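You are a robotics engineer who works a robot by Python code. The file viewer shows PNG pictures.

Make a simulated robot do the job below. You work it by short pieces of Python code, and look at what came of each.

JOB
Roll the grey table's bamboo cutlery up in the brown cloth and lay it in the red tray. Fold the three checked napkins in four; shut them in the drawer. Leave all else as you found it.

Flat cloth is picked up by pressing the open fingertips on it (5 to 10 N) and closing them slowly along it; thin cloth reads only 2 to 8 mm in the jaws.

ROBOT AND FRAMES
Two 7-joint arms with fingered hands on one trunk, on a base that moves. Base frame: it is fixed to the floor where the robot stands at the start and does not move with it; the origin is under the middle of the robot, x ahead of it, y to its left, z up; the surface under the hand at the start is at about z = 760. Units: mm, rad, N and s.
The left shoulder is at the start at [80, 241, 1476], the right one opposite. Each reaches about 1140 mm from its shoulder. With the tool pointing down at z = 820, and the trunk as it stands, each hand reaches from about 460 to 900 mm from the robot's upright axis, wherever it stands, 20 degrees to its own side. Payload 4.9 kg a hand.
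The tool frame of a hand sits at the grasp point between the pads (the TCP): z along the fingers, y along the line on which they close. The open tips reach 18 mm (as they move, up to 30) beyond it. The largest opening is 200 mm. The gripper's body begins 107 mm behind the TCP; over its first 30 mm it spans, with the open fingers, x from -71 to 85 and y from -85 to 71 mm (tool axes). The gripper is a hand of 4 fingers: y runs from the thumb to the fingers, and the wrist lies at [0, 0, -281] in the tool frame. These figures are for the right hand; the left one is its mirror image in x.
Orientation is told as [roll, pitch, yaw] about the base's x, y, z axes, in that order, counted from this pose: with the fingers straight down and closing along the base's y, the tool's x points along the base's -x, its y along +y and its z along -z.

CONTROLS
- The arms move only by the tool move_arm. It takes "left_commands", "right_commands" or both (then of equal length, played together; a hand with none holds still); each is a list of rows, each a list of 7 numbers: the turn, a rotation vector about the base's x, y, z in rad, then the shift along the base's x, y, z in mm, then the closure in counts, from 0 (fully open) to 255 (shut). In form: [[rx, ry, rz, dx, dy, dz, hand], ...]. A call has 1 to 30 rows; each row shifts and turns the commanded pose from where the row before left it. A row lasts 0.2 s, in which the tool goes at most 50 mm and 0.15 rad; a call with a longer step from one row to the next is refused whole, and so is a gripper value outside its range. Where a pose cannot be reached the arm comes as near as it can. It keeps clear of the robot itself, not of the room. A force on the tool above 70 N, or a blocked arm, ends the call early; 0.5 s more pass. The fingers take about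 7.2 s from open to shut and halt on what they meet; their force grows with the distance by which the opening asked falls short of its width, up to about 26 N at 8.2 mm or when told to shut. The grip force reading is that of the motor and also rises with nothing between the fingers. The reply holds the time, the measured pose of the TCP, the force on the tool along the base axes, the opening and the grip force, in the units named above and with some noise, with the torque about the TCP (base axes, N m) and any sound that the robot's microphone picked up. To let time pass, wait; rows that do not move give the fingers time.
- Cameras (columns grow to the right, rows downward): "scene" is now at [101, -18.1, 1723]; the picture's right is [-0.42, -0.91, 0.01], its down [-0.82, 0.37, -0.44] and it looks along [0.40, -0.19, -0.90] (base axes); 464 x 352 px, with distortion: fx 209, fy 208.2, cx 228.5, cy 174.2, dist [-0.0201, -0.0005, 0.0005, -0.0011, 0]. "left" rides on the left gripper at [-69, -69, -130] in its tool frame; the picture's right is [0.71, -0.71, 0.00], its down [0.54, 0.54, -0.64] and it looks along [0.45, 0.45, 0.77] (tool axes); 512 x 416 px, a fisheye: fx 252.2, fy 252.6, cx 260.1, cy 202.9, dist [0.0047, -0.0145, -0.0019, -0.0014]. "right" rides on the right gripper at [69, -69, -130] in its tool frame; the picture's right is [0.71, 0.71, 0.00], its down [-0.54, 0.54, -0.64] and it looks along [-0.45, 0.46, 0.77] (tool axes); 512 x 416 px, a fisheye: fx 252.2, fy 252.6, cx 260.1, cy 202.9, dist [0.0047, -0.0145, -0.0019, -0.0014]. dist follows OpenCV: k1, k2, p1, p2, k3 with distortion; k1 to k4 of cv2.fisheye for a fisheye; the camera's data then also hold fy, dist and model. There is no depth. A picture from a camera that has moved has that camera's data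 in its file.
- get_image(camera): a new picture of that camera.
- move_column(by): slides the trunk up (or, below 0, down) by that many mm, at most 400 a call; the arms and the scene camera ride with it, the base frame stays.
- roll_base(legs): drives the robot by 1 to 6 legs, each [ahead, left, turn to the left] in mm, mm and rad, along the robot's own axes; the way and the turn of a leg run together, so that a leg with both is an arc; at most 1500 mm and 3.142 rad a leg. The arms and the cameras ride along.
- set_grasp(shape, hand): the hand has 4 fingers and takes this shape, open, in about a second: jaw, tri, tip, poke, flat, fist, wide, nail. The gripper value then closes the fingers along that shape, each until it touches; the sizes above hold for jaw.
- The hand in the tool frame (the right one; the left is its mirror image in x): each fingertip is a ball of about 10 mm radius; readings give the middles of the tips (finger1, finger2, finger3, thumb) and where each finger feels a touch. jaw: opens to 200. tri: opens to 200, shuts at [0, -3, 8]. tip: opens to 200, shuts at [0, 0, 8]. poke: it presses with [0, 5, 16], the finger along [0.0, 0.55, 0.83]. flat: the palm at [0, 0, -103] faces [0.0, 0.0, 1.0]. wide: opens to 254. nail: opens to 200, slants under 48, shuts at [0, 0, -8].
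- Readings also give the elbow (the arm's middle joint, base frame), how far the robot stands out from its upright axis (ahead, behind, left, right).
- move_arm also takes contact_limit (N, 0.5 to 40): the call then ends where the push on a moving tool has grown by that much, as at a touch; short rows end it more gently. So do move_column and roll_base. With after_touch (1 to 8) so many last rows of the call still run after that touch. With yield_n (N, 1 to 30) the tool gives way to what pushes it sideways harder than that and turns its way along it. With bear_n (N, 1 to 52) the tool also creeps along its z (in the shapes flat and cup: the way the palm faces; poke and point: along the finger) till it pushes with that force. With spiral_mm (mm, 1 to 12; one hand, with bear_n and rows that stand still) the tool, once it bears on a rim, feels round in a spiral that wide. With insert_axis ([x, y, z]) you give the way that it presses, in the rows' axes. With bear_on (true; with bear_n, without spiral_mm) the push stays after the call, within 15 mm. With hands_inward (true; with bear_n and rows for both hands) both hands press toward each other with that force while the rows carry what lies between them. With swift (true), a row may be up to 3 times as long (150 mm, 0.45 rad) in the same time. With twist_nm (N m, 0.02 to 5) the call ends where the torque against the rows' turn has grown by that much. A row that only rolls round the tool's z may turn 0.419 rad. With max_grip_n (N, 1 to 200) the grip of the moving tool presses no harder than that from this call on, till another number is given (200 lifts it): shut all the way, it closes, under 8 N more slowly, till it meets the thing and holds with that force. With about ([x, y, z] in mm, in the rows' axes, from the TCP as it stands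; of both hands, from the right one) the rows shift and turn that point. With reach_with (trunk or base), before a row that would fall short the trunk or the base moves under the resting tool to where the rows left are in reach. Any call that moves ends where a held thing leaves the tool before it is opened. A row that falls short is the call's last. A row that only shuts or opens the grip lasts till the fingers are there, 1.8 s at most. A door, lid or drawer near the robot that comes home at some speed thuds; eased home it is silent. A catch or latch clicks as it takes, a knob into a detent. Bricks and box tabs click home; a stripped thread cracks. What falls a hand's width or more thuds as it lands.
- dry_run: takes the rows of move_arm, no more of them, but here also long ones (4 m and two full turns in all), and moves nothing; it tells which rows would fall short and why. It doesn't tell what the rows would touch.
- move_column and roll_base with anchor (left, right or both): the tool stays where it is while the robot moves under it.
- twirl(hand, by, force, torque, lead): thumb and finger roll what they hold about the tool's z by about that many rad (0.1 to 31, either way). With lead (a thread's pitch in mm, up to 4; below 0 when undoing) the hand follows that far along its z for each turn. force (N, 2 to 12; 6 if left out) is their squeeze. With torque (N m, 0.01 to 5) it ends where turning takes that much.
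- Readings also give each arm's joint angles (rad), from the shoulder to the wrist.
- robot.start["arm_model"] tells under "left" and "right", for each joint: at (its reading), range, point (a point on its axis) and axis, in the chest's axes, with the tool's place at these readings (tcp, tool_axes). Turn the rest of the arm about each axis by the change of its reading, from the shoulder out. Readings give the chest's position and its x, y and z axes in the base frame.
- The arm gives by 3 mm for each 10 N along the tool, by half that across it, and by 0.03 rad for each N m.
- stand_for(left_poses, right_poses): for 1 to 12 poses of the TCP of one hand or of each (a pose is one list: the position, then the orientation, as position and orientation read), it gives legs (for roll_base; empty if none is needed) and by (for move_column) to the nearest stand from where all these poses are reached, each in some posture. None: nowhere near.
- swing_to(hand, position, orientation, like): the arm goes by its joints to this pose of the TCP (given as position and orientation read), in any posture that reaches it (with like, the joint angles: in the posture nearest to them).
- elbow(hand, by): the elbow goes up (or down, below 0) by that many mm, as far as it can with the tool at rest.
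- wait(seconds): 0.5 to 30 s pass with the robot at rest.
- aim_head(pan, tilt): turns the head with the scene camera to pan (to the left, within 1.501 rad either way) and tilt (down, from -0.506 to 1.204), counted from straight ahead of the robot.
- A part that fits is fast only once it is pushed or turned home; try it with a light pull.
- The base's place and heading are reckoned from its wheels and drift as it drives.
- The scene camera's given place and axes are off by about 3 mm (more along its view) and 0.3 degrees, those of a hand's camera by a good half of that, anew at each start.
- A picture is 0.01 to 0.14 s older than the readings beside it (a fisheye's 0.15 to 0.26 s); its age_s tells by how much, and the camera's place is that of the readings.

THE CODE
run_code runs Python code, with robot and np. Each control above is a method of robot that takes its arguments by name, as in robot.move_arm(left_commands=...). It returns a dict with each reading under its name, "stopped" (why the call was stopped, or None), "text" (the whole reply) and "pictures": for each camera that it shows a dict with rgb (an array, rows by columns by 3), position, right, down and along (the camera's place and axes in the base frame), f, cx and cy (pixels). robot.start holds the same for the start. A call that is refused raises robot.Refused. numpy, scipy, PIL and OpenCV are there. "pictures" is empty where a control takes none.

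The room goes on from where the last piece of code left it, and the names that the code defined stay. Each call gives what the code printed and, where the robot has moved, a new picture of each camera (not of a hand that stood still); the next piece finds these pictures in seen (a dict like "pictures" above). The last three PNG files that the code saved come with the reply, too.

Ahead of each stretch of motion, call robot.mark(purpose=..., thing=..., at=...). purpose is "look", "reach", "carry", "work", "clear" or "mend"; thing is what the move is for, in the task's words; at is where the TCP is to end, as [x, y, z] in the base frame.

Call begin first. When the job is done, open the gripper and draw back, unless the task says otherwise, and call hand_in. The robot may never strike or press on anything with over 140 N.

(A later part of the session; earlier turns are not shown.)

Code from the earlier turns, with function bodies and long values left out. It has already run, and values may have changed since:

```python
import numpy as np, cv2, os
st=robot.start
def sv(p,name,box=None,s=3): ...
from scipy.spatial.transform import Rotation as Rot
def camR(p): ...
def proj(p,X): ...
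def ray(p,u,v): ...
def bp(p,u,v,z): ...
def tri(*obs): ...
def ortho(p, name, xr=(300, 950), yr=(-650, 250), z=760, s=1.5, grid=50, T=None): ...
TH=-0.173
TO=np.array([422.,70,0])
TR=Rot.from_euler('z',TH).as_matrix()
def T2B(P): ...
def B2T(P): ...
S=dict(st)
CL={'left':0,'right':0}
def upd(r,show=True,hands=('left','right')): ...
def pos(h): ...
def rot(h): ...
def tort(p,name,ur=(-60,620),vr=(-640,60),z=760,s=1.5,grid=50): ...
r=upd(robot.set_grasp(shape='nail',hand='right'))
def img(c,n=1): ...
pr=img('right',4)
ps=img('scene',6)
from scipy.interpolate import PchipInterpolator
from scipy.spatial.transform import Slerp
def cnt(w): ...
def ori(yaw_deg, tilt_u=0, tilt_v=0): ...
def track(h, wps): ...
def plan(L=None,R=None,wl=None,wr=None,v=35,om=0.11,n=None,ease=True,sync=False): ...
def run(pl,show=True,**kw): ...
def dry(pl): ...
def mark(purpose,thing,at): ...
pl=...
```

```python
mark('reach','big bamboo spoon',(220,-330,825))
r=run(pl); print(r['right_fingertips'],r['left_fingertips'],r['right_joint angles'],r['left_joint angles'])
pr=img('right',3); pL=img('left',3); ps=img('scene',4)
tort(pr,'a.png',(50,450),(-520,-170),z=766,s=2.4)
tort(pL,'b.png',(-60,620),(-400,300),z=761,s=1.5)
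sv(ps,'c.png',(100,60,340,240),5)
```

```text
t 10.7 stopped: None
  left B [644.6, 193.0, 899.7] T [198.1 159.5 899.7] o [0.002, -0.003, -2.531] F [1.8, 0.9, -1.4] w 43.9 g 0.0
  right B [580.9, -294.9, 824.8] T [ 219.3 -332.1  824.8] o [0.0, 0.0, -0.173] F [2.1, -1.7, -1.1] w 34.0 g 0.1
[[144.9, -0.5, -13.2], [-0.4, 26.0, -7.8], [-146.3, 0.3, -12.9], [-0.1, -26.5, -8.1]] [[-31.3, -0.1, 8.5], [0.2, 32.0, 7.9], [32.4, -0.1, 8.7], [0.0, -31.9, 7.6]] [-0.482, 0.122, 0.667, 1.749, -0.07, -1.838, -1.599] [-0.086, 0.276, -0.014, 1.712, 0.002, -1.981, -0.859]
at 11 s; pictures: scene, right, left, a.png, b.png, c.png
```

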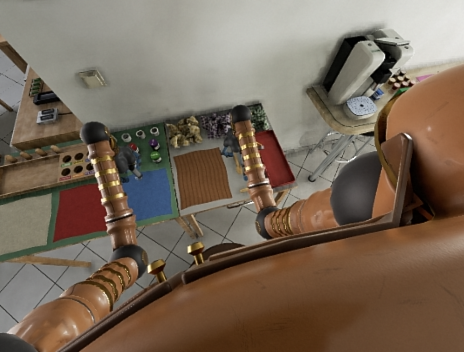

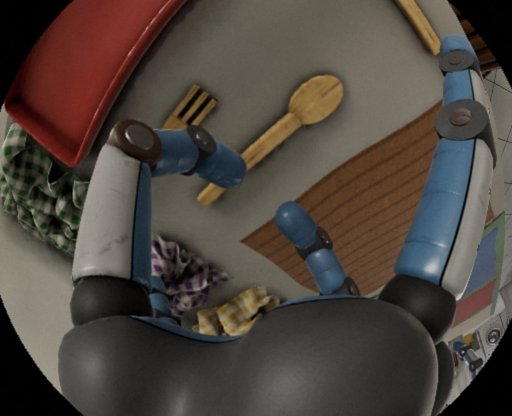

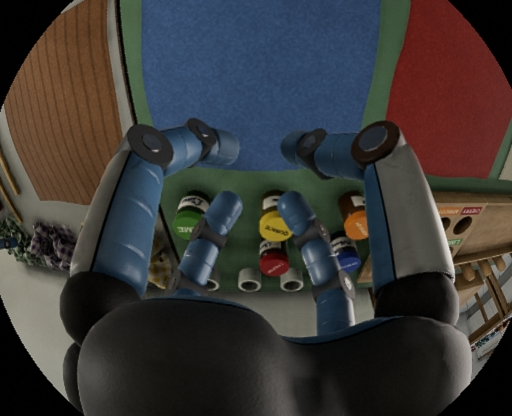

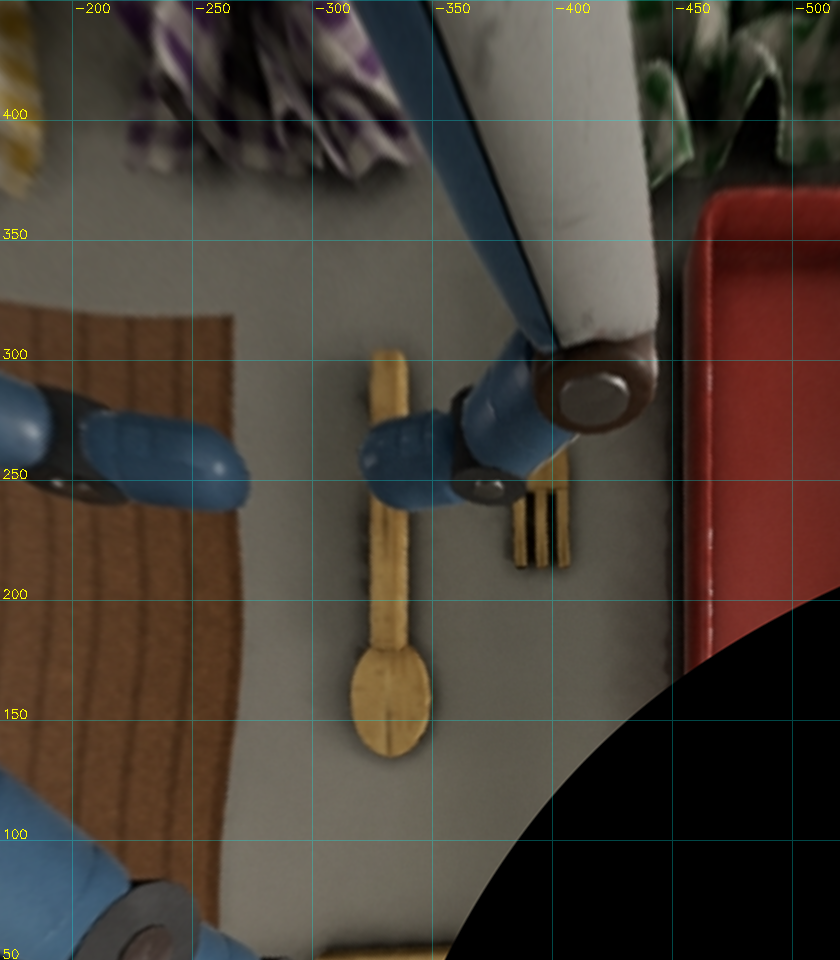

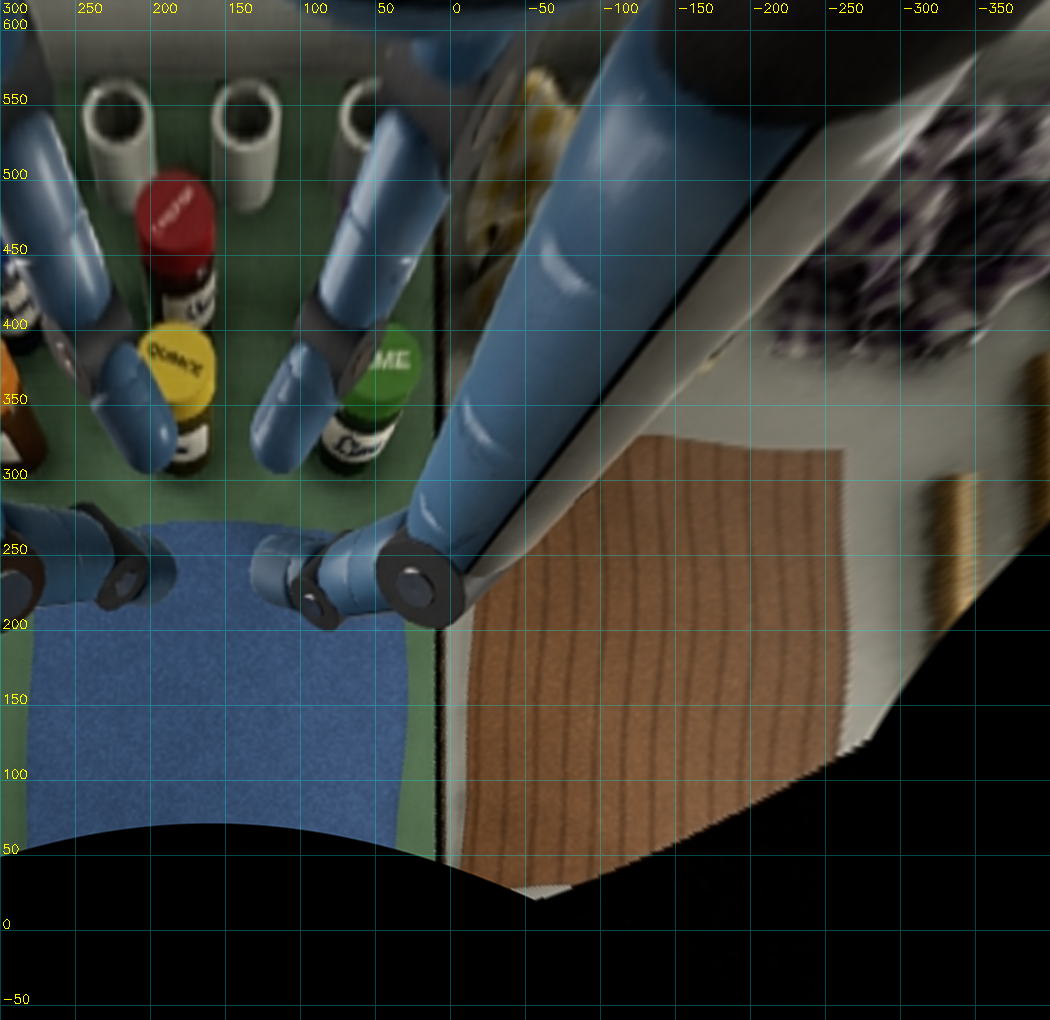

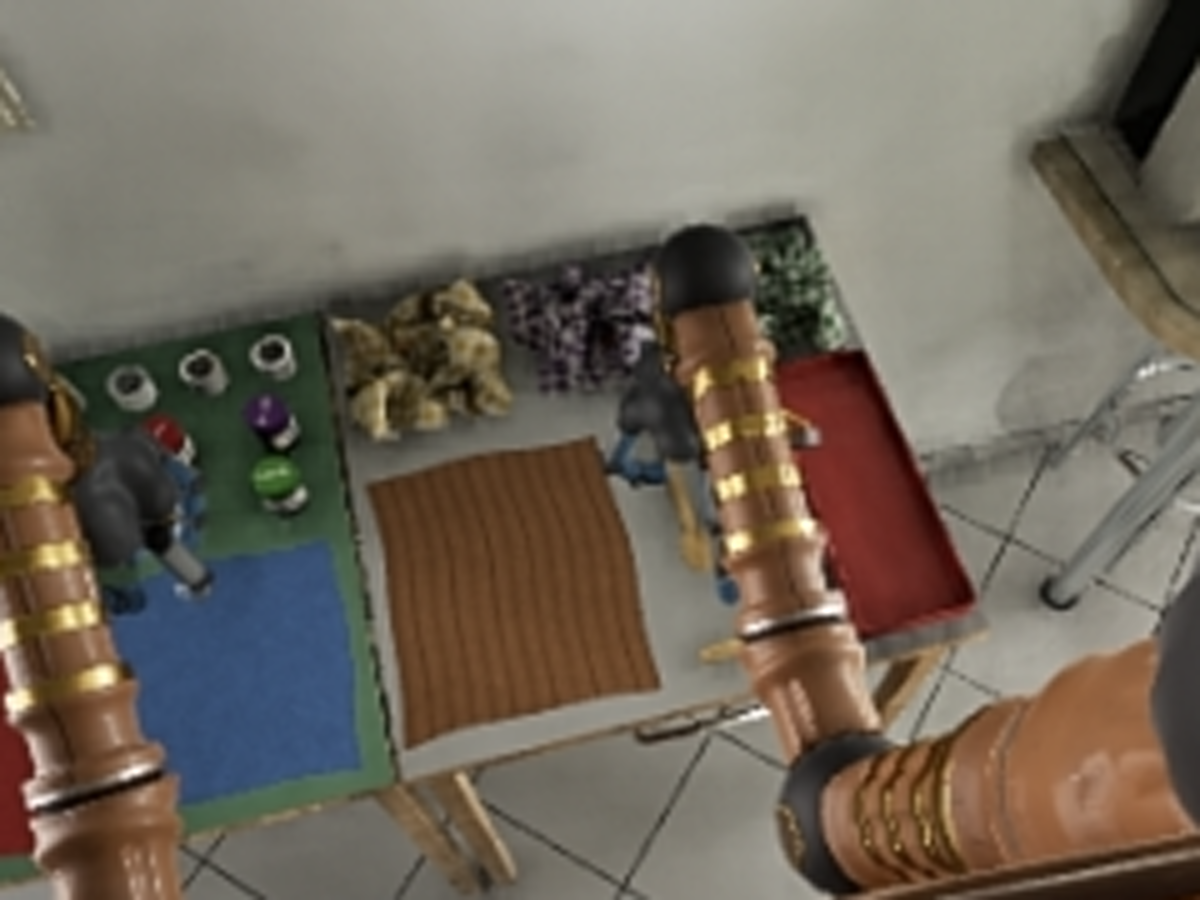

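```python
mark('reach','big bamboo spoon',(218,-332,762))
r=run(plan(R=[((218,-332,772),ori(0))],wr=27,v=18))
def still(h,n,w=None):
    c=CL[h] if w is None else cnt(w)
    return {h+'_commands':[[0,0,0,0,0,0,c] for i in range(n)]}
r=run(still('right',5),bear_n=3); print(r['text'])
```

```text
t 12.1 stopped: None
  right B [579.3, -293.9, 771.1] T [ 217.6 -331.4  771.1] o [0.0, 0.002, -0.171] F [2.6, -0.6, -0.4] w 26.7 g 0.1
t 13.3 stopped: None
  right B [579.2, -294.0, 766.9] T [ 217.5 -331.5  766.9] o [0.0, 0.002, -0.171] F [1.8, -1.2, 0.4] w 26.4 g 0.1
time: 13.3
left_position: [644.8, 193.0, 899.6]
left_orientation: [0.002, -0.003, -2.531]
left_ft_force: [1.9, 0.8, -1.4]
left_mean force: [1.82, 0.86, -1.37]
left_moment: [-0.15, 0.52, 0.17]
left_width: 43.9
left_grasp_force: 0.1
left_shape: jaw
left_fingertips: [[-31.3, -0.1, 8.5], [0.2, 32.0, 7.9], [32.4, -0.1, 8.7], [0.0, -31.9, 7.6]]
left_joint angles: [-0.086, 0.276, -0.014, 1.712, 0.002, -1.981, -0.859]
left_elbow: [241.0, 227.1, 1057.0]
right_position: [579.2, -294.0, 766.9]
right_orientation: [0.0, 0.002, -0.171]
right_ft_force: [1.8, -1.2, 0.4]
right_mean force: [2.27, -0.97, -0.04]
right_moment: [0.35, 0.39, -0.08]
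right_width: 26.4
right_grasp_force: 0.1
right_shape: nail
right_fingertips: [[144.3, 0.3, -11.7], [0.2, 23.2, -7.7], [-144.3, 0.3, -11.4], [-0.2, -23.0, -8.5]]
right_joint angles: [-0.476, 0.101, 0.654, 1.628, -0.054, -1.702, -1.581]
right_elbow: [161.0, -228.0, 1035.0]
right joints allow a turn about the tool's z of: [5.76, -1.396]
trunk travel left (down, up): [-494.0, 346.0]
robot x, y, heading: [-2.8, -2.3, -0.0]
stands out: [740.0, 300.0, 340.0, 380.0]
chest position: [14.9, 9.2, 1477.1]
chest axes: [[0.9999, 0.0, -0.0101], [-0.0001, 1.0, -0.0062], [0.0101, 0.0062, 0.9999]]
head pan, tilt: [-0.433, 1.108]
at 13 s; pictures: scene, right
```

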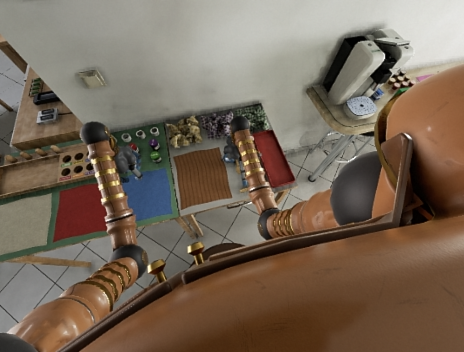

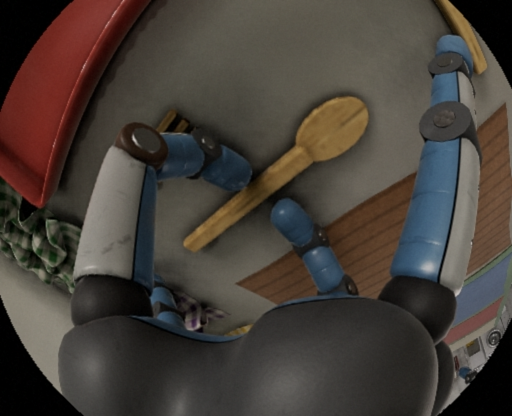

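```python
r=run(still('right',8),bear_n=3); print(r['right_mean force'],r['right_fingertips'],[l for l in r['text'].split('\n') if 'touch' in l or 'feel' in l])
```

```text
t 15.0 stopped: None
  right B [579.4, -294.2, 761.3] T [ 217.7 -331.7  761.3] o [-0.002, 0.0, -0.173] F [1.3, -1.3, 3.7] w 26.7 g 0.0
[1.28, -0.91, 0.8] [[144.3, 0.3, -11.7], [0.2, 23.2, -7.7], [-144.3, 0.3, -11.4], [-0.2, -23.0, -8.5]] ['right_touch: [-, [1.1, 23.1, 1.0], -, [-0.6, -23.3, 1.0]]']
at 15 s; pictures: scene, right
```

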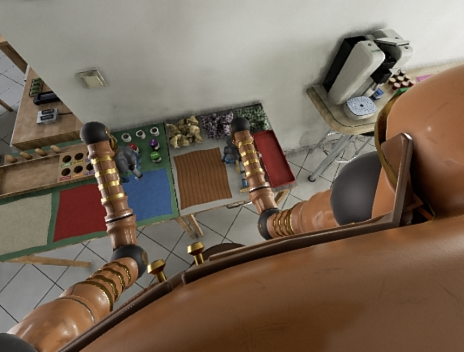

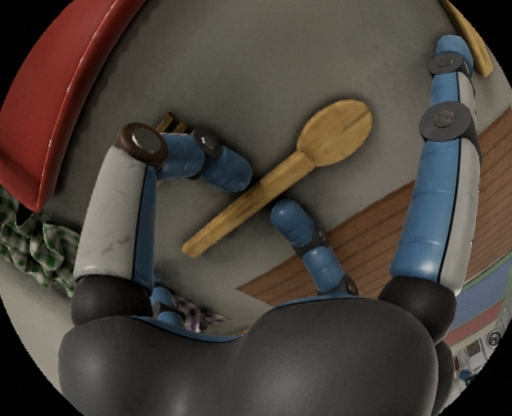

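```python
def touch(r): print([l for l in r['text'].split('\n') if 'touch' in l or 'sound' in l or 'hear' in l])
r=run(still('right',2,0),bear_n=3,max_grip_n=5); touch(r); print(r['right_fingertips'])
if r['right_grasp_force']<3:
    r=run(still('right',2,0),bear_n=3); touch(r)
mark('carry','big bamboo spoon',(265,-138,766))
r=run({'right_commands':[[0,0,0,0,0,8,255]]*4}); touch(r)
```

```text
t 16.7 stopped: None
  right B [580.1, -293.9, 763.8] T [ 218.4 -331.3  763.8] o [0.0, -0.002, -0.171] F [-0.4, -2.2, 9.6] w 12.9 g 5.1
['right_touch: [[135.4, -0.4, 4.6], [0.5, 7.9, -8.9], [-135.0, -0.6, 4.4], [-0.5, -6.2, -9.4]]']
[[135.6, -0.1, -4.0], [0.5, 15.7, -9.1], [-134.6, 0.7, -3.7], [-0.5, -13.5, -8.6]]
t 17.9 stopped: None
  right B [579.6, -294.0, 792.3] T [ 217.9 -331.4  792.3] o [0.0, 0.0, -0.173] F [0.9, -1.3, -1.0] w 12.9 g 5.0
['right_touch: [-, [-0.1, 7.4, -8.3], -, [0.0, -5.6, -9.0]]']
at 18 s; pictures: scene, right
```

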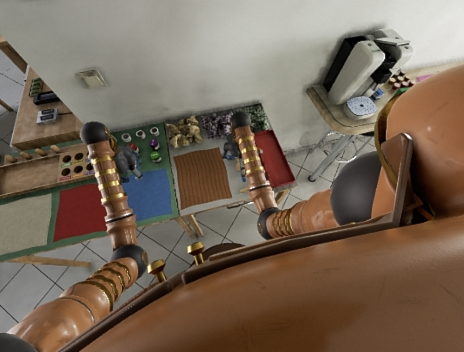

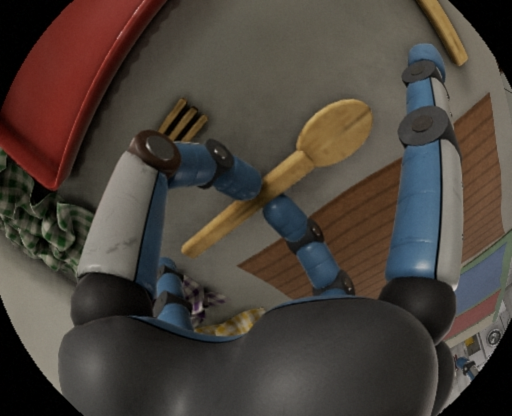

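```python
pl=plan(R=[((235,-260,815),ori(-35)),((265,-141,795),ori(-90)),((266,-139,766.5),ori(-90))],v=25,om=0.11)
dry(pl)
r=run(pl); touch(r)
pr=img('right',3)
tort(pr,'a.png',(100,400),(-320,40),z=768,s=2.6)
```

```text
dry: 18 every row is in reach
right fingertips at the last pose, as now bent (base frame): [[682.0, 14.0, 766.0], [675.0, -115.0, 775.0], [638.0, -239.0, 765.0], [646.0, -110.0, 775.0]]
t 21.8 stopped: None
  right B [660.0, -112.3, 768.1] T [ 265.8 -138.6  768.1] o [-0.002, -0.003, -1.742] F [0.1, -2.8, 5.0] w 12.9 g 5.2
['right_touch: [[129.4, -0.2, 7.9], [0.4, 8.6, -9.6], [-129.5, -0.1, 8.2], [-0.5, -6.4, -9.3]]']
at 22 s; pictures: scene, right, a.png
```

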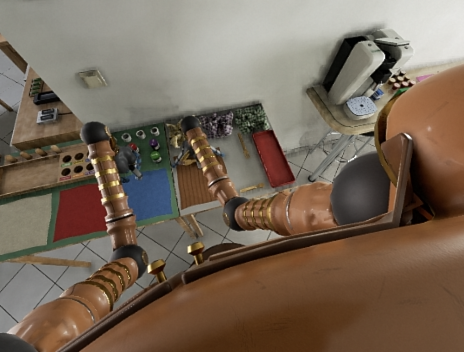

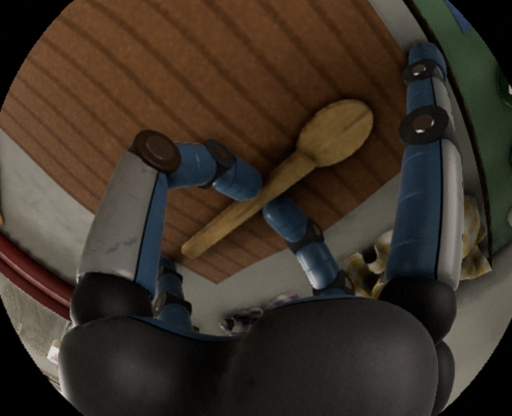

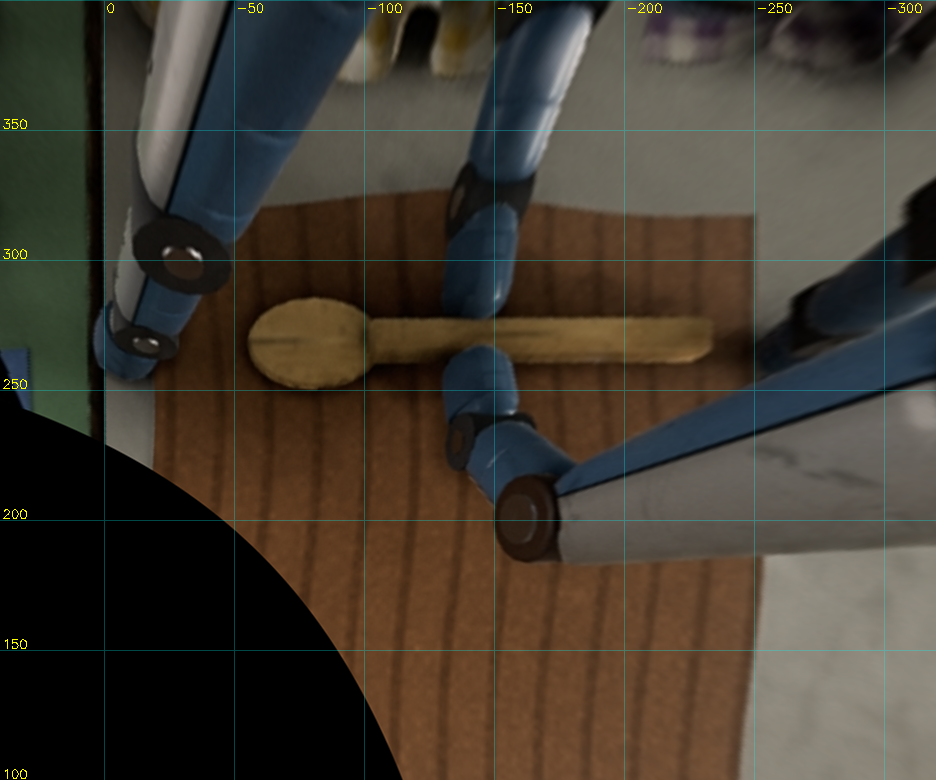

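```python
mark('clear','big bamboo spoon',(266,-139,800))
r=run(still('right',1,27))
mark('reach','bamboo fork',(297,-393,825))
pl=plan(R=[((266,-141,805),ori(-90)),((275,-260,845),ori(-130)),((297,-393,825),ori(-180))],v=30,om=0.12)
dry(pl)
r=run(pl); touch(r)
pr=img('right',3)
tort(pr,'a.png',(130,480),(-520,-220),z=770,s=2.6)
```

```text
t 23.9 stopped: None
  right B [660.2, -111.9, 769.3] T [ 266.  -138.2  769.3] o [-0.002, -0.003, -1.74] F [0.5, -1.9, -0.3] w 26.7 g 0.0
dry: 17 every row is in reach
right fingertips at the last pose, as now bent (base frame): [[790.0, -395.0, 835.0], [643.0, -392.0, 830.0], [503.0, -344.0, 835.0], [651.0, -347.0, 830.0]]
t 27.7 stopped: None
  right B [646.8, -368.9, 822.1] T [ 297.  -393.7  822.1] o [0.002, 0.005, 2.964] F [1.0, 0.6, -0.6] w 26.7 g 0.1
[]
at 28 s; pictures: scene, right, a.png
```

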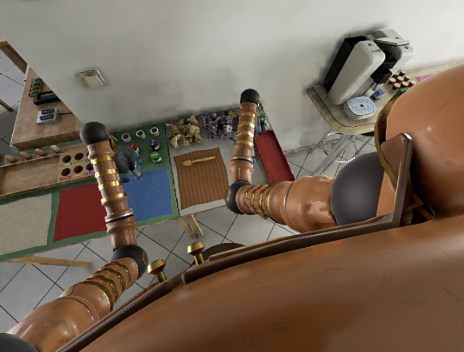

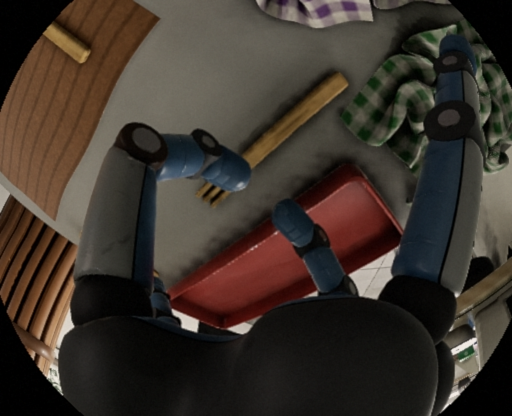

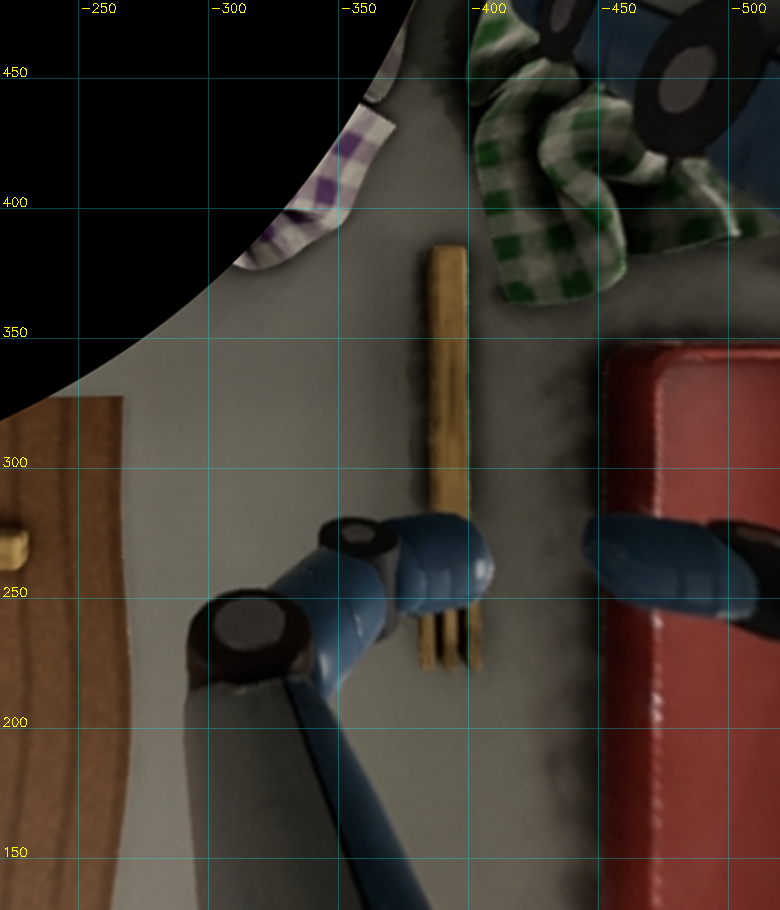

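```python
mark('reach','bamboo fork',(297,-394,766))
r=run(plan(R=[((297,-394,790),ori(-180,0,-8))],wr=23,v=15)); touch(r)
r=run(plan(R=[((297,-394,767),ori(-180,0,-8))],v=5,ease=False),contact_limit=5); touch(r)
```

```text
t 29.1 stopped: None
  right B [646.8, -370.1, 790.2] T [ 297.2 -394.8  790.2] o [0.143, -0.004, 2.97] F [1.6, 0.5, -1.8] w 23.1 g 0.1
[]
t 30.5 stopped: None
  right B [646.9, -368.9, 767.0] T [ 297.1 -393.6  767. ] o [0.141, -0.004, 2.97] F [1.0, -0.8, -1.9] w 23.1 g 0.0
[]
at 31 s; pictures: scene, right
```

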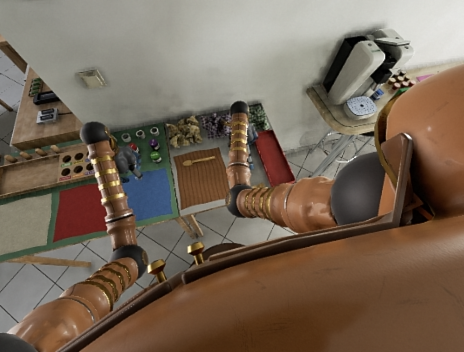

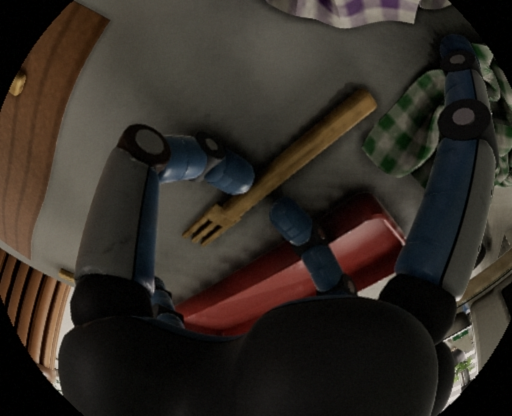

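```python
r=run({'right_commands':[[0,0,0,0,0,-2.0,CL['right']],[0,0,0,0,0,0,cnt(7)]]},max_grip_n=5); touch(r); print(r['right_fingertips'])
if r['right_grasp_force']<3:
    r=run(still('right',1)); touch(r)
mark('carry','bamboo fork',(246,-138,768))
r=run({'right_commands':[[0,0,0,0,1,8,CL['right']]]*4}); touch(r); print(r['right_fingertips'])
```

```text
t 31.8 stopped: None
  right B [646.9, -368.5, 765.3] T [ 297.  -393.2  765.3] o [0.143, -0.004, 2.97] F [0.2, -0.9, -0.7] w 11.2 g 4.3
['right_touch: [-, [-1.9, 6.9, -2.3], [-133.9, -1.2, 4.9], [2.0, -6.6, -3.4]]']
[[137.4, -0.2, -6.9], [-0.5, 12.9, -9.1], [-133.3, -0.2, -2.5], [-0.1, -14.5, -9.0]]
t 33.0 stopped: None
  right B [646.6, -364.8, 797.1] T [ 296.1 -389.6  797.1] o [0.143, -0.002, 2.97] F [0.6, -0.1, -1.4] w 10.6 g 4.8
['right_touch: [-, [0.5, 7.3, -1.5], -, [0.0, -7.6, -2.2]]']
[[122.1, -0.6, 3.1], [-0.5, 12.9, -9.1], [-130.3, -0.1, 0.7], [0.3, -14.5, -9.7]]
at 33 s; pictures: scene, right
```

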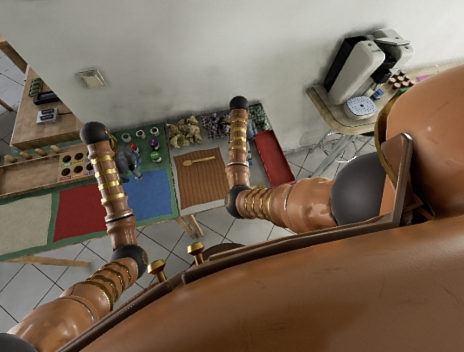

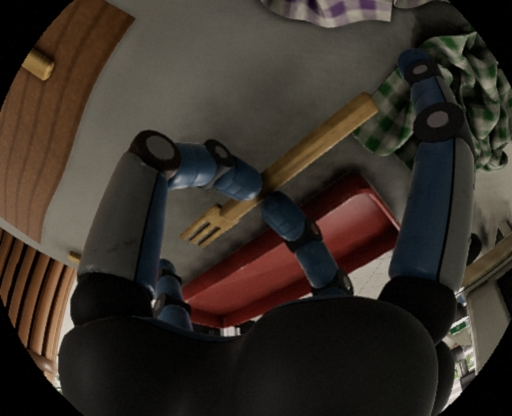

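```python
pl=plan(R=[((280,-340,830),ori(-160)),((250,-170,815),ori(-95)),((246,-143,790),ori(-90)),((246,-143,777),ori(-90))],v=25,om=0.11)
r=run(pl); touch(r); print(r['right_fingertips'])
pr=img('right',3)
tort(pr,'a.png',(100,400),(-320,40),z=772,s=2.6)
```

```text
t 37.0 stopped: None
  right B [639.5, -112.5, 776.9] T [ 245.7 -142.3  776.9] o [-0.007, 0.002, -1.744] F [0.3, -2.0, -0.5] w 10.6 g 5.2
['right_touch: [-, [-0.5, 6.3, -1.0], -, [0.6, -6.2, -2.2]]']
[[122.1, -0.6, 3.1], [-0.5, 12.9, -9.1], [-130.3, -0.1, 0.7], [0.3, -14.5, -9.7]]
at 37 s; pictures: scene, right, a.png
```

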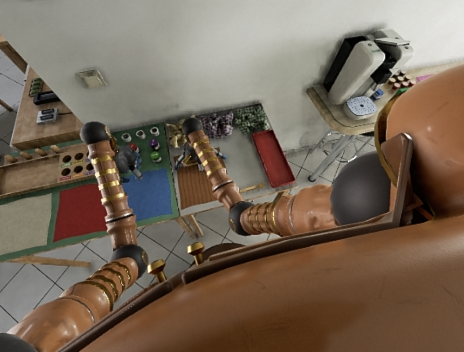

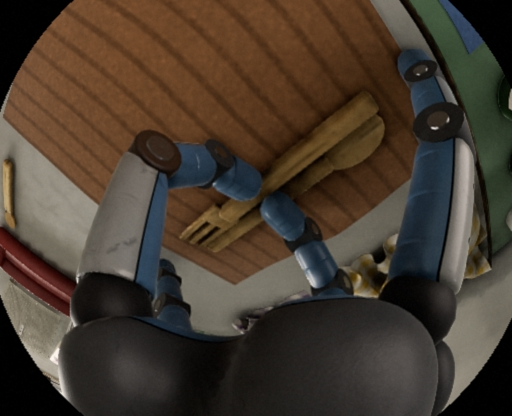

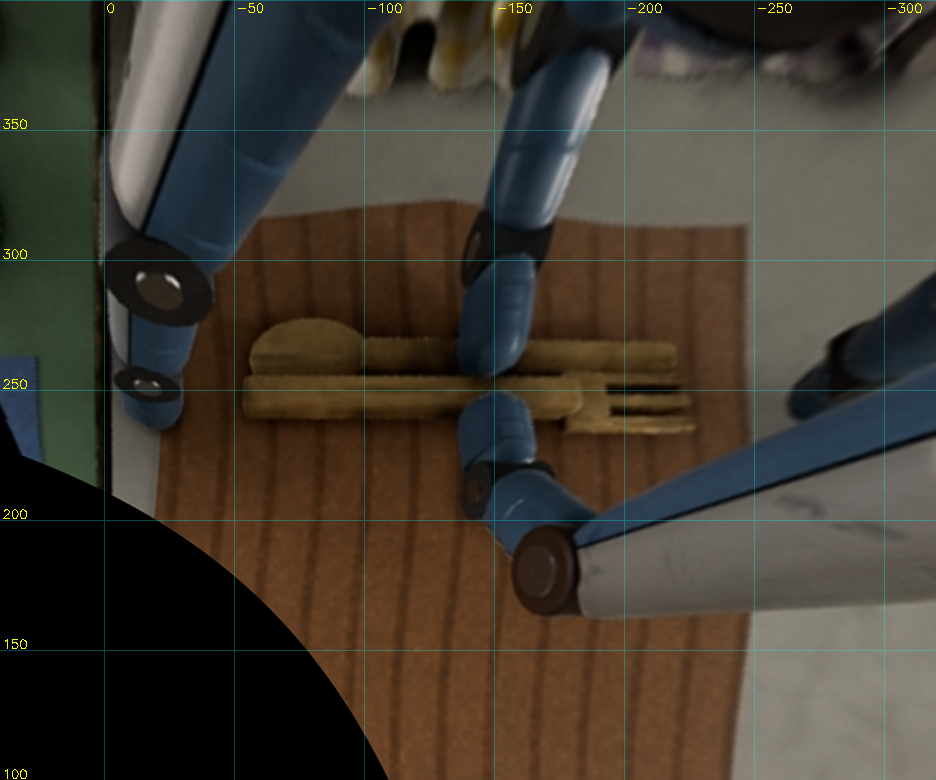

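```python
r=run({'right_commands':[[0,0,0,0,0,-2.5,CL['right']],[0,0,0,0,0,0,cnt(22)]]})
mark('clear','bamboo fork',(225,-190,850))
r=run(plan(R=[((246,-143,800),None),((225,-190,850),ori(-80))],v=30))
pr=img('right',3)
tort(pr,'a.png',(100,400),(-320,40),z=768,s=2.6)
mark('reach','small bamboo spoon',(47,-356,815))
r=upd(robot.set_grasp(shape='jaw',hand='right'),False); CL['right']=0
pl=plan(R=[((100,-320,850),ori(-55)),((47,-356,820),ori(-45))],wr=46,n=24)
dry(pl)
r=run(pl); print(r['right_joint angles'])
pr=img('right',3)
tort(pr,'b.png',(-60,200),(-520,-220),z=768,s=3)
```

```text
t 38.5 stopped: None
  right B [640.0, -113.3, 774.4] T [ 246.3 -143.   774.4] o [-0.007, 0.003, -1.745] F [0.6, -1.9, -0.8] w 21.1 g 0.1
t 40.1 stopped: None
  right B [610.7, -154.9, 850.7] T [ 224.6 -189.1  850.7] o [0.007, -0.002, -1.573] F [1.5, -0.8, -3.1] w 21.1 g 0.1
dry: 24 every row is in reach
right fingertips at the last pose, as now bent (base frame): [[343.0, -199.0, 812.0], [494.0, -228.0, 811.0], [471.0, -380.0, 812.0], [319.0, -352.0, 811.0]]
t 46.0 stopped: None
  right B [407.1, -289.0, 820.2] T [  47.1 -356.2  820.2] o [0.0, 0.005, -0.958] F [1.4, -0.6, -1.2] w 46.5 g 0.1
[-0.738, -0.4, 0.661, 2.117, 0.257, -1.78, -0.44]
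at 46 s; pictures: scene, right, a.png, b.png
```

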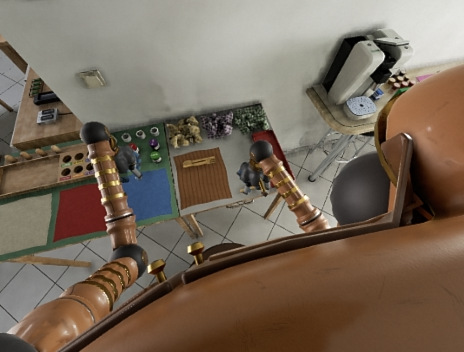

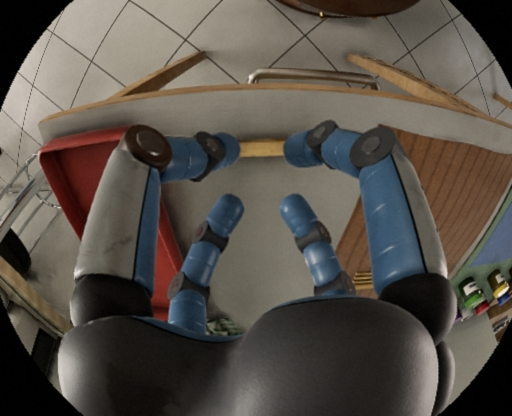

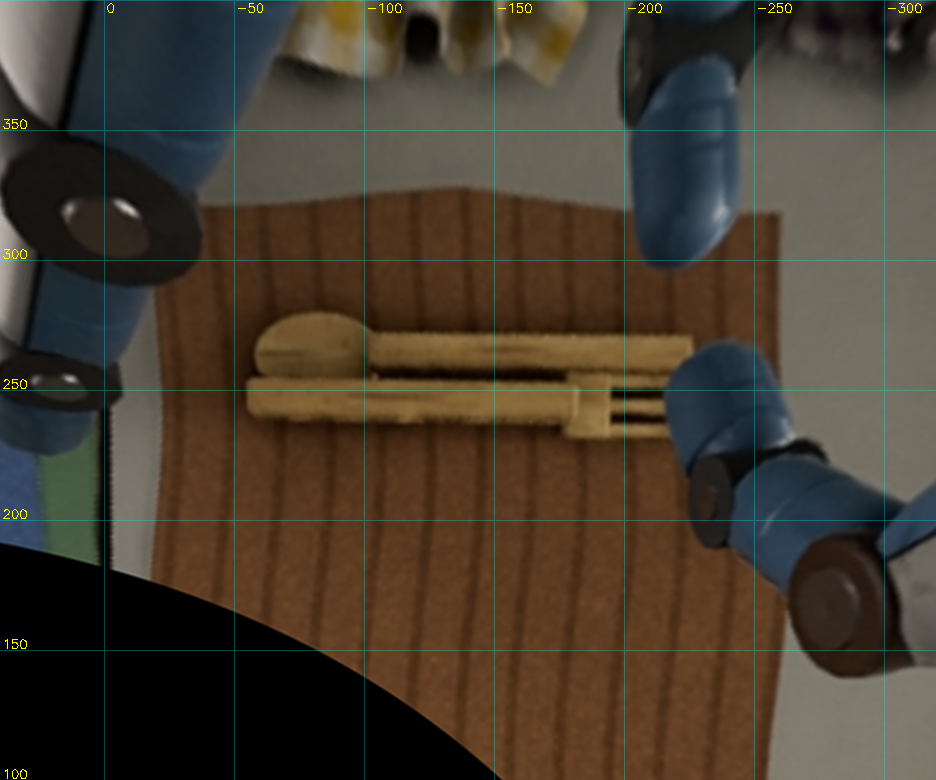

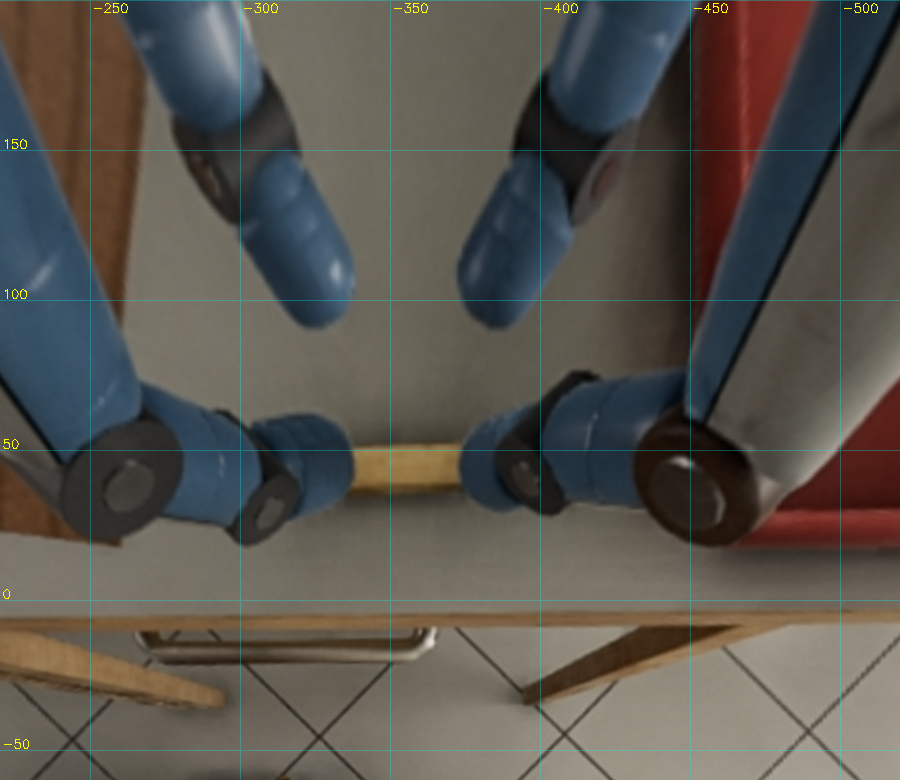

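```python
mark('reach','small bamboo spoon',(45.5,-355,778))
r=run(plan(R=[((45.5,-355,779),ori(-45))],v=12)); touch(r)
r=run(still('right',2,20),max_grip_n=6); touch(r); print(r['right_fingertips'])
mark('carry','small bamboo spoon',(256,-135,792))
r=run({'right_commands':[[0,0,0,0,0,8,CL['right']]]*4}); touch(r); print(r['right_fingertips'])
```

```text
t 47.5 stopped: None
  right B [405.0, -287.9, 779.4] T [  44.9 -355.5  779.4] o [0.0, -0.002, -0.958] F [2.5, -0.8, -0.3] w 46.5 g 0.0
['right_touch: [-, -, -, [1.5, -34.8, 18.9]]']
t 48.8 stopped: None
  right B [405.5, -287.2, 780.6] T [  45.2 -354.7  780.6] o [0.002, -0.002, -0.958] F [2.0, -0.6, 2.9] w 25.4 g 5.1
['right_touch: [[14.2, 3.9, 13.1], [2.9, 13.1, 11.6], [-12.1, -2.7, 13.4], [-4.2, -14.3, 11.3]]']
[[18.2, 0.3, 5.3], [-1.0, 17.2, 6.7], [-17.2, 0.7, 5.0], [0.1, -18.3, 5.2]]
t 50.1 stopped: None
  right B [405.7, -287.8, 811.5] T [  45.5 -355.3  811.5] o [0.002, -0.002, -0.96] F [-0.3, -0.5, -0.7] w 24.4 g 5.7
['right_touch: [[14.0, 4.6, 15.7], [4.1, 12.6, 16.2], [-12.6, -4.2, 14.9], [-4.6, -16.6, 17.0]]']
[[16.5, -1.8, 4.3], [-1.7, 15.7, 5.2], [-16.5, 0.9, 5.1], [0.3, -17.5, 6.2]]
at 50 s; pictures: scene, right
```

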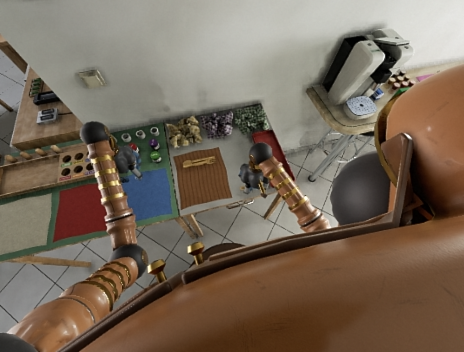

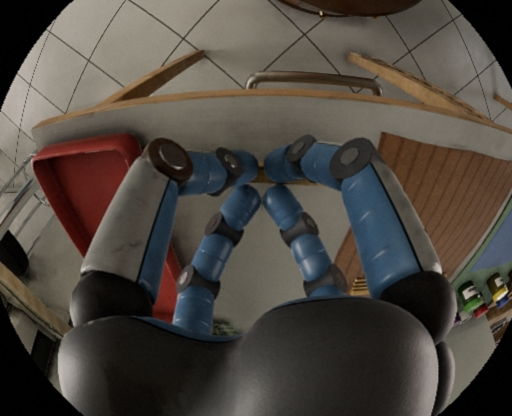

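```python
pl=plan(R=[((150,-245,815),ori(-45)),((250,-135,815),ori(-45)),((256,-130,802),ori(-45))],v=22)
r=run(pl); touch(r); print(r['right_fingertips'])
pr=img('right',3)
tort(pr,'a.png',(100,400),(-320,40),z=778,s=2.6)
```

```text
t 54.0 stopped: None
  right B [651.8, -102.4, 800.8] T [ 256.  -130.3  800.8] o [-0.004, 0.0, -0.958] F [1.1, -1.5, -1.0] w 24.1 g 5.9
['right_touch: [[13.6, 3.8, 15.5], [3.9, 12.9, 16.7], [-13.5, -6.0, 15.9], [-6.0, -17.2, 16.8]]']
[[16.5, -1.8, 4.3], [-1.7, 15.7, 5.2], [-16.5, 0.9, 5.1], [0.3, -17.5, 6.2]]
at 54 s; pictures: scene, right, a.png
```

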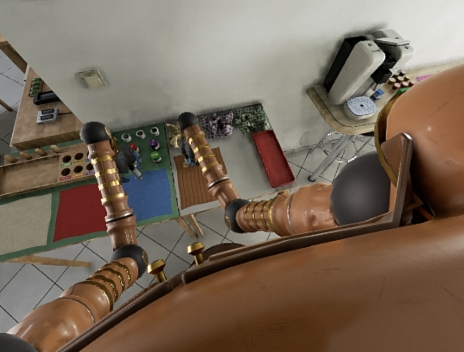

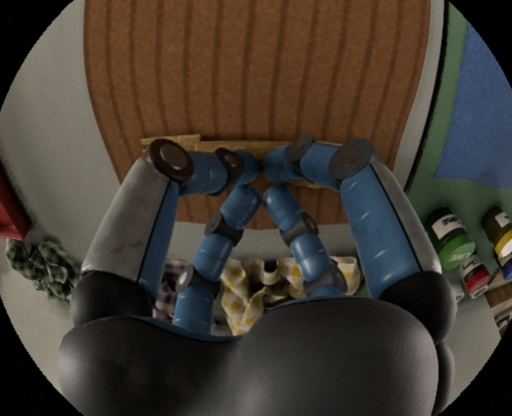

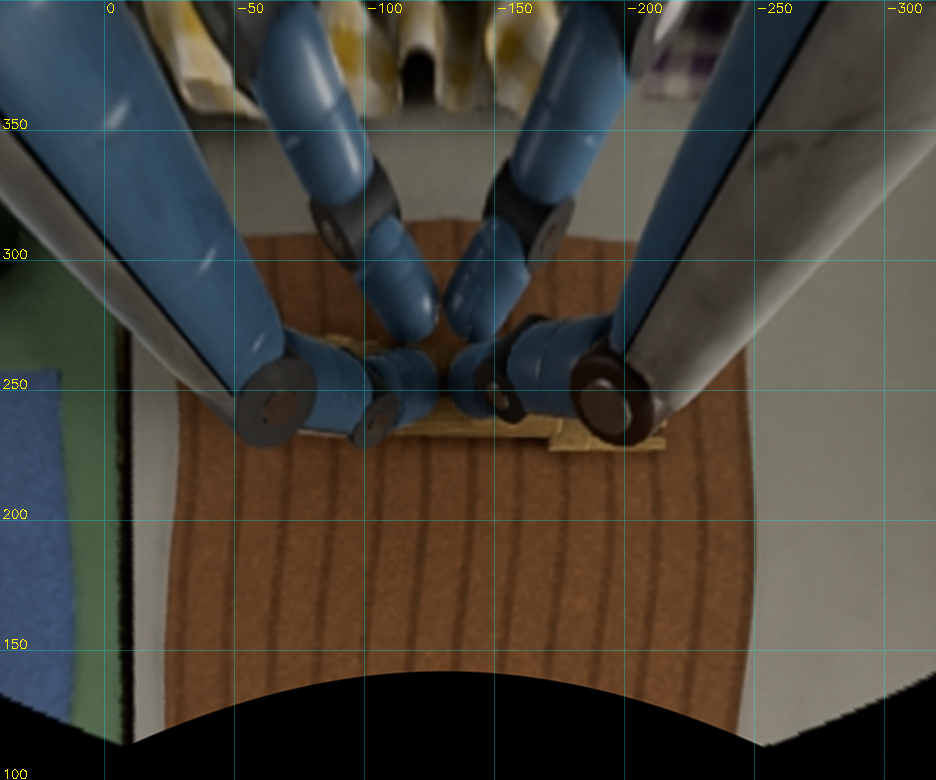

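```python
r=run({'right_commands':[[0,0,0,0,0,-3,CL['right']],[0,0,0,0,0,0,cnt(40)]]}); touch(r)
mark('reach','brown cloth, far corners',(296,-259,815))
pl=plan(L=[((270,40,880),ori(-135)),((298,-20,820),ori(-135))],R=[((257,-140,825),None),((285,-235,830),None),((296,-259,820),ori(-45))],wl=40,wr=40,v=22)
dry(pl)
r=run(pl)
pr=img('right',3);pL=img('left',3)
tort(pr,'a.png',(100,400),(-340,20),z=762,s=2.6)
tort(pL,'b.png',(100,400),(-280,80),z=762,s=2.6)
```

```text
t 54.9 stopped: None
  right B [651.7, -101.9, 798.1] T [ 255.9 -129.8  798.1] o [-0.004, 0.0, -0.958] F [0.0, -1.3, -0.6] w 38.9 g 0.0
[]
dry: 13 every row is in reach
left fingertips at the last pose, as now bent (base frame): [[687.0, -20.0, 812.0], [731.0, -28.0, 812.0], [738.0, 17.0, 812.0], [694.0, 24.0, 812.0]]
right fingertips at the last pose, as now bent (base frame): [[652.0, -213.0, 812.0], [693.0, -221.0, 812.0], [686.0, -260.0, 812.0], [645.0, -254.0, 812.0]]
t 57.8 stopped: None
  left B [711.5, -1.7, 819.8] T [297.5 -20.8 819.8] o [0.0, -0.003, -2.531] F [1.4, 1.2, -0.8] w 38.6 g 0.2
  right B [669.7, -236.6, 819.8] T [ 296.8 -259.4  819.8] o [0.0, -0.003, -0.956] F [2.5, -2.2, -1.0] w 39.6 g 0.1
at 58 s; pictures: scene, right, left, a.png, b.png
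```

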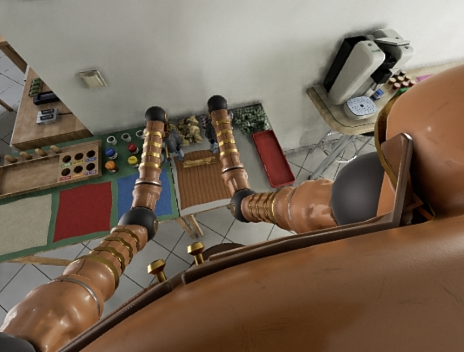

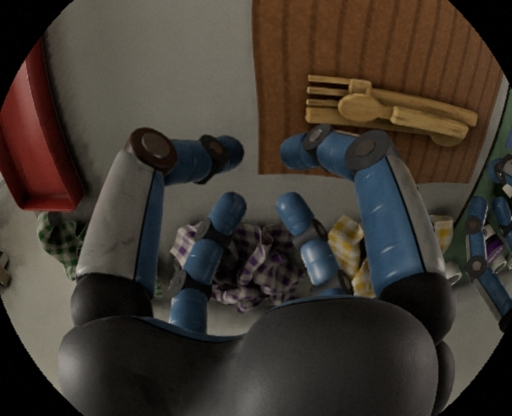

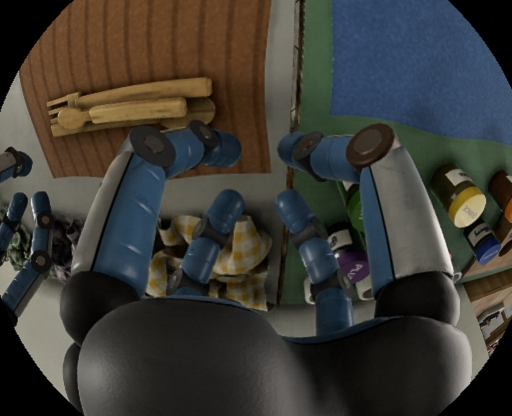

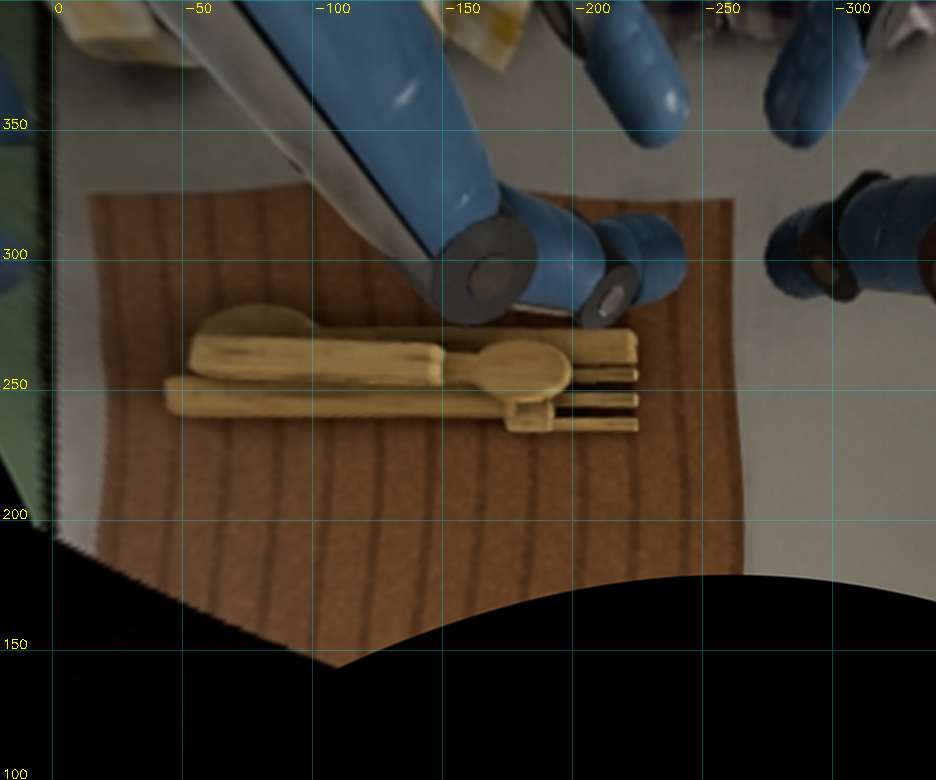

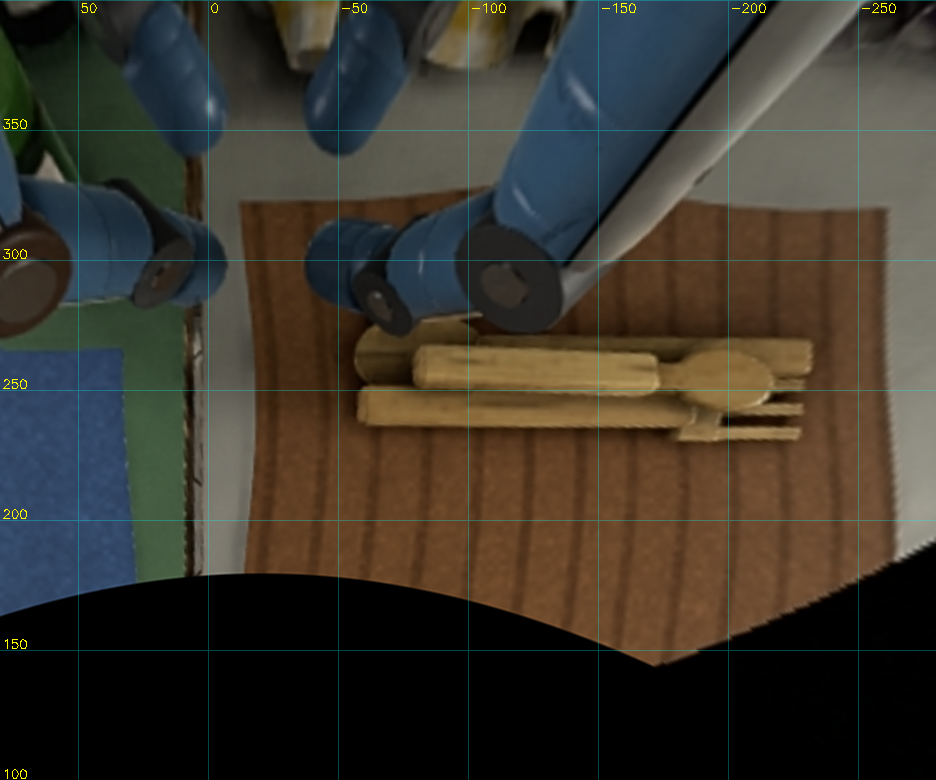

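```python
def dT(d): return [float(x) for x in TR@np.array(d,float)]
def rows_close(h,w0,w1,n,d=(0,0,0),hold=0):
    ws=np.linspace(w0,w1,n+1)[1:]
    return [[0,0,0]+dT(np.array(d)/n)+[cnt(w)] for w in ws]+[[0,0,0,0,0,0,cnt(w1)]]*hold
mark('reach','brown cloth, far corners',(298,-257,780))
r=run(plan(L=[((298,-23,781.5),ori(-135))],R=[((298,-257,781.5),ori(-45))],v=12)); touch(r)
r=run({**still('left',4),**still('right',4)},bear_n=6,max_grip_n=15); touch(r)
```

```text
t 59.5 stopped: None
  left B [712.0, -3.5, 781.6] T [298.3 -22.5 781.6] o [-0.004, 0.002, -2.522] F [1.3, 1.4, -1.0] w 38.6 g 0.2
  right B [670.8, -234.1, 781.8] T [ 297.4 -256.7  781.8] o [0.0, -0.003, -0.956] F [1.5, -1.0, -1.0] w 39.6 g 0.0
[]
t 60.8 stopped: None
  left B [712.3, -3.8, 779.2] T [298.7 -22.7 779.2] o [0.0, 0.0, -2.522] F [-0.3, 1.3, 5.5] w 41.6 g 0.0
  right B [670.7, -234.3, 779.3] T [ 297.4 -256.9  779.3] o [-0.002, 0.0, -0.956] F [-0.7, 1.0, 7.8] w 40.6 g 0.1
['left_touch: [-, -, [26.9, 1.7, 19.3], -]', 'right_touch: [-, -, [-26.8, -0.5, 19.1], [-0.5, -30.4, 19.2]]']
at 61 s; pictures: scene, right, left
```

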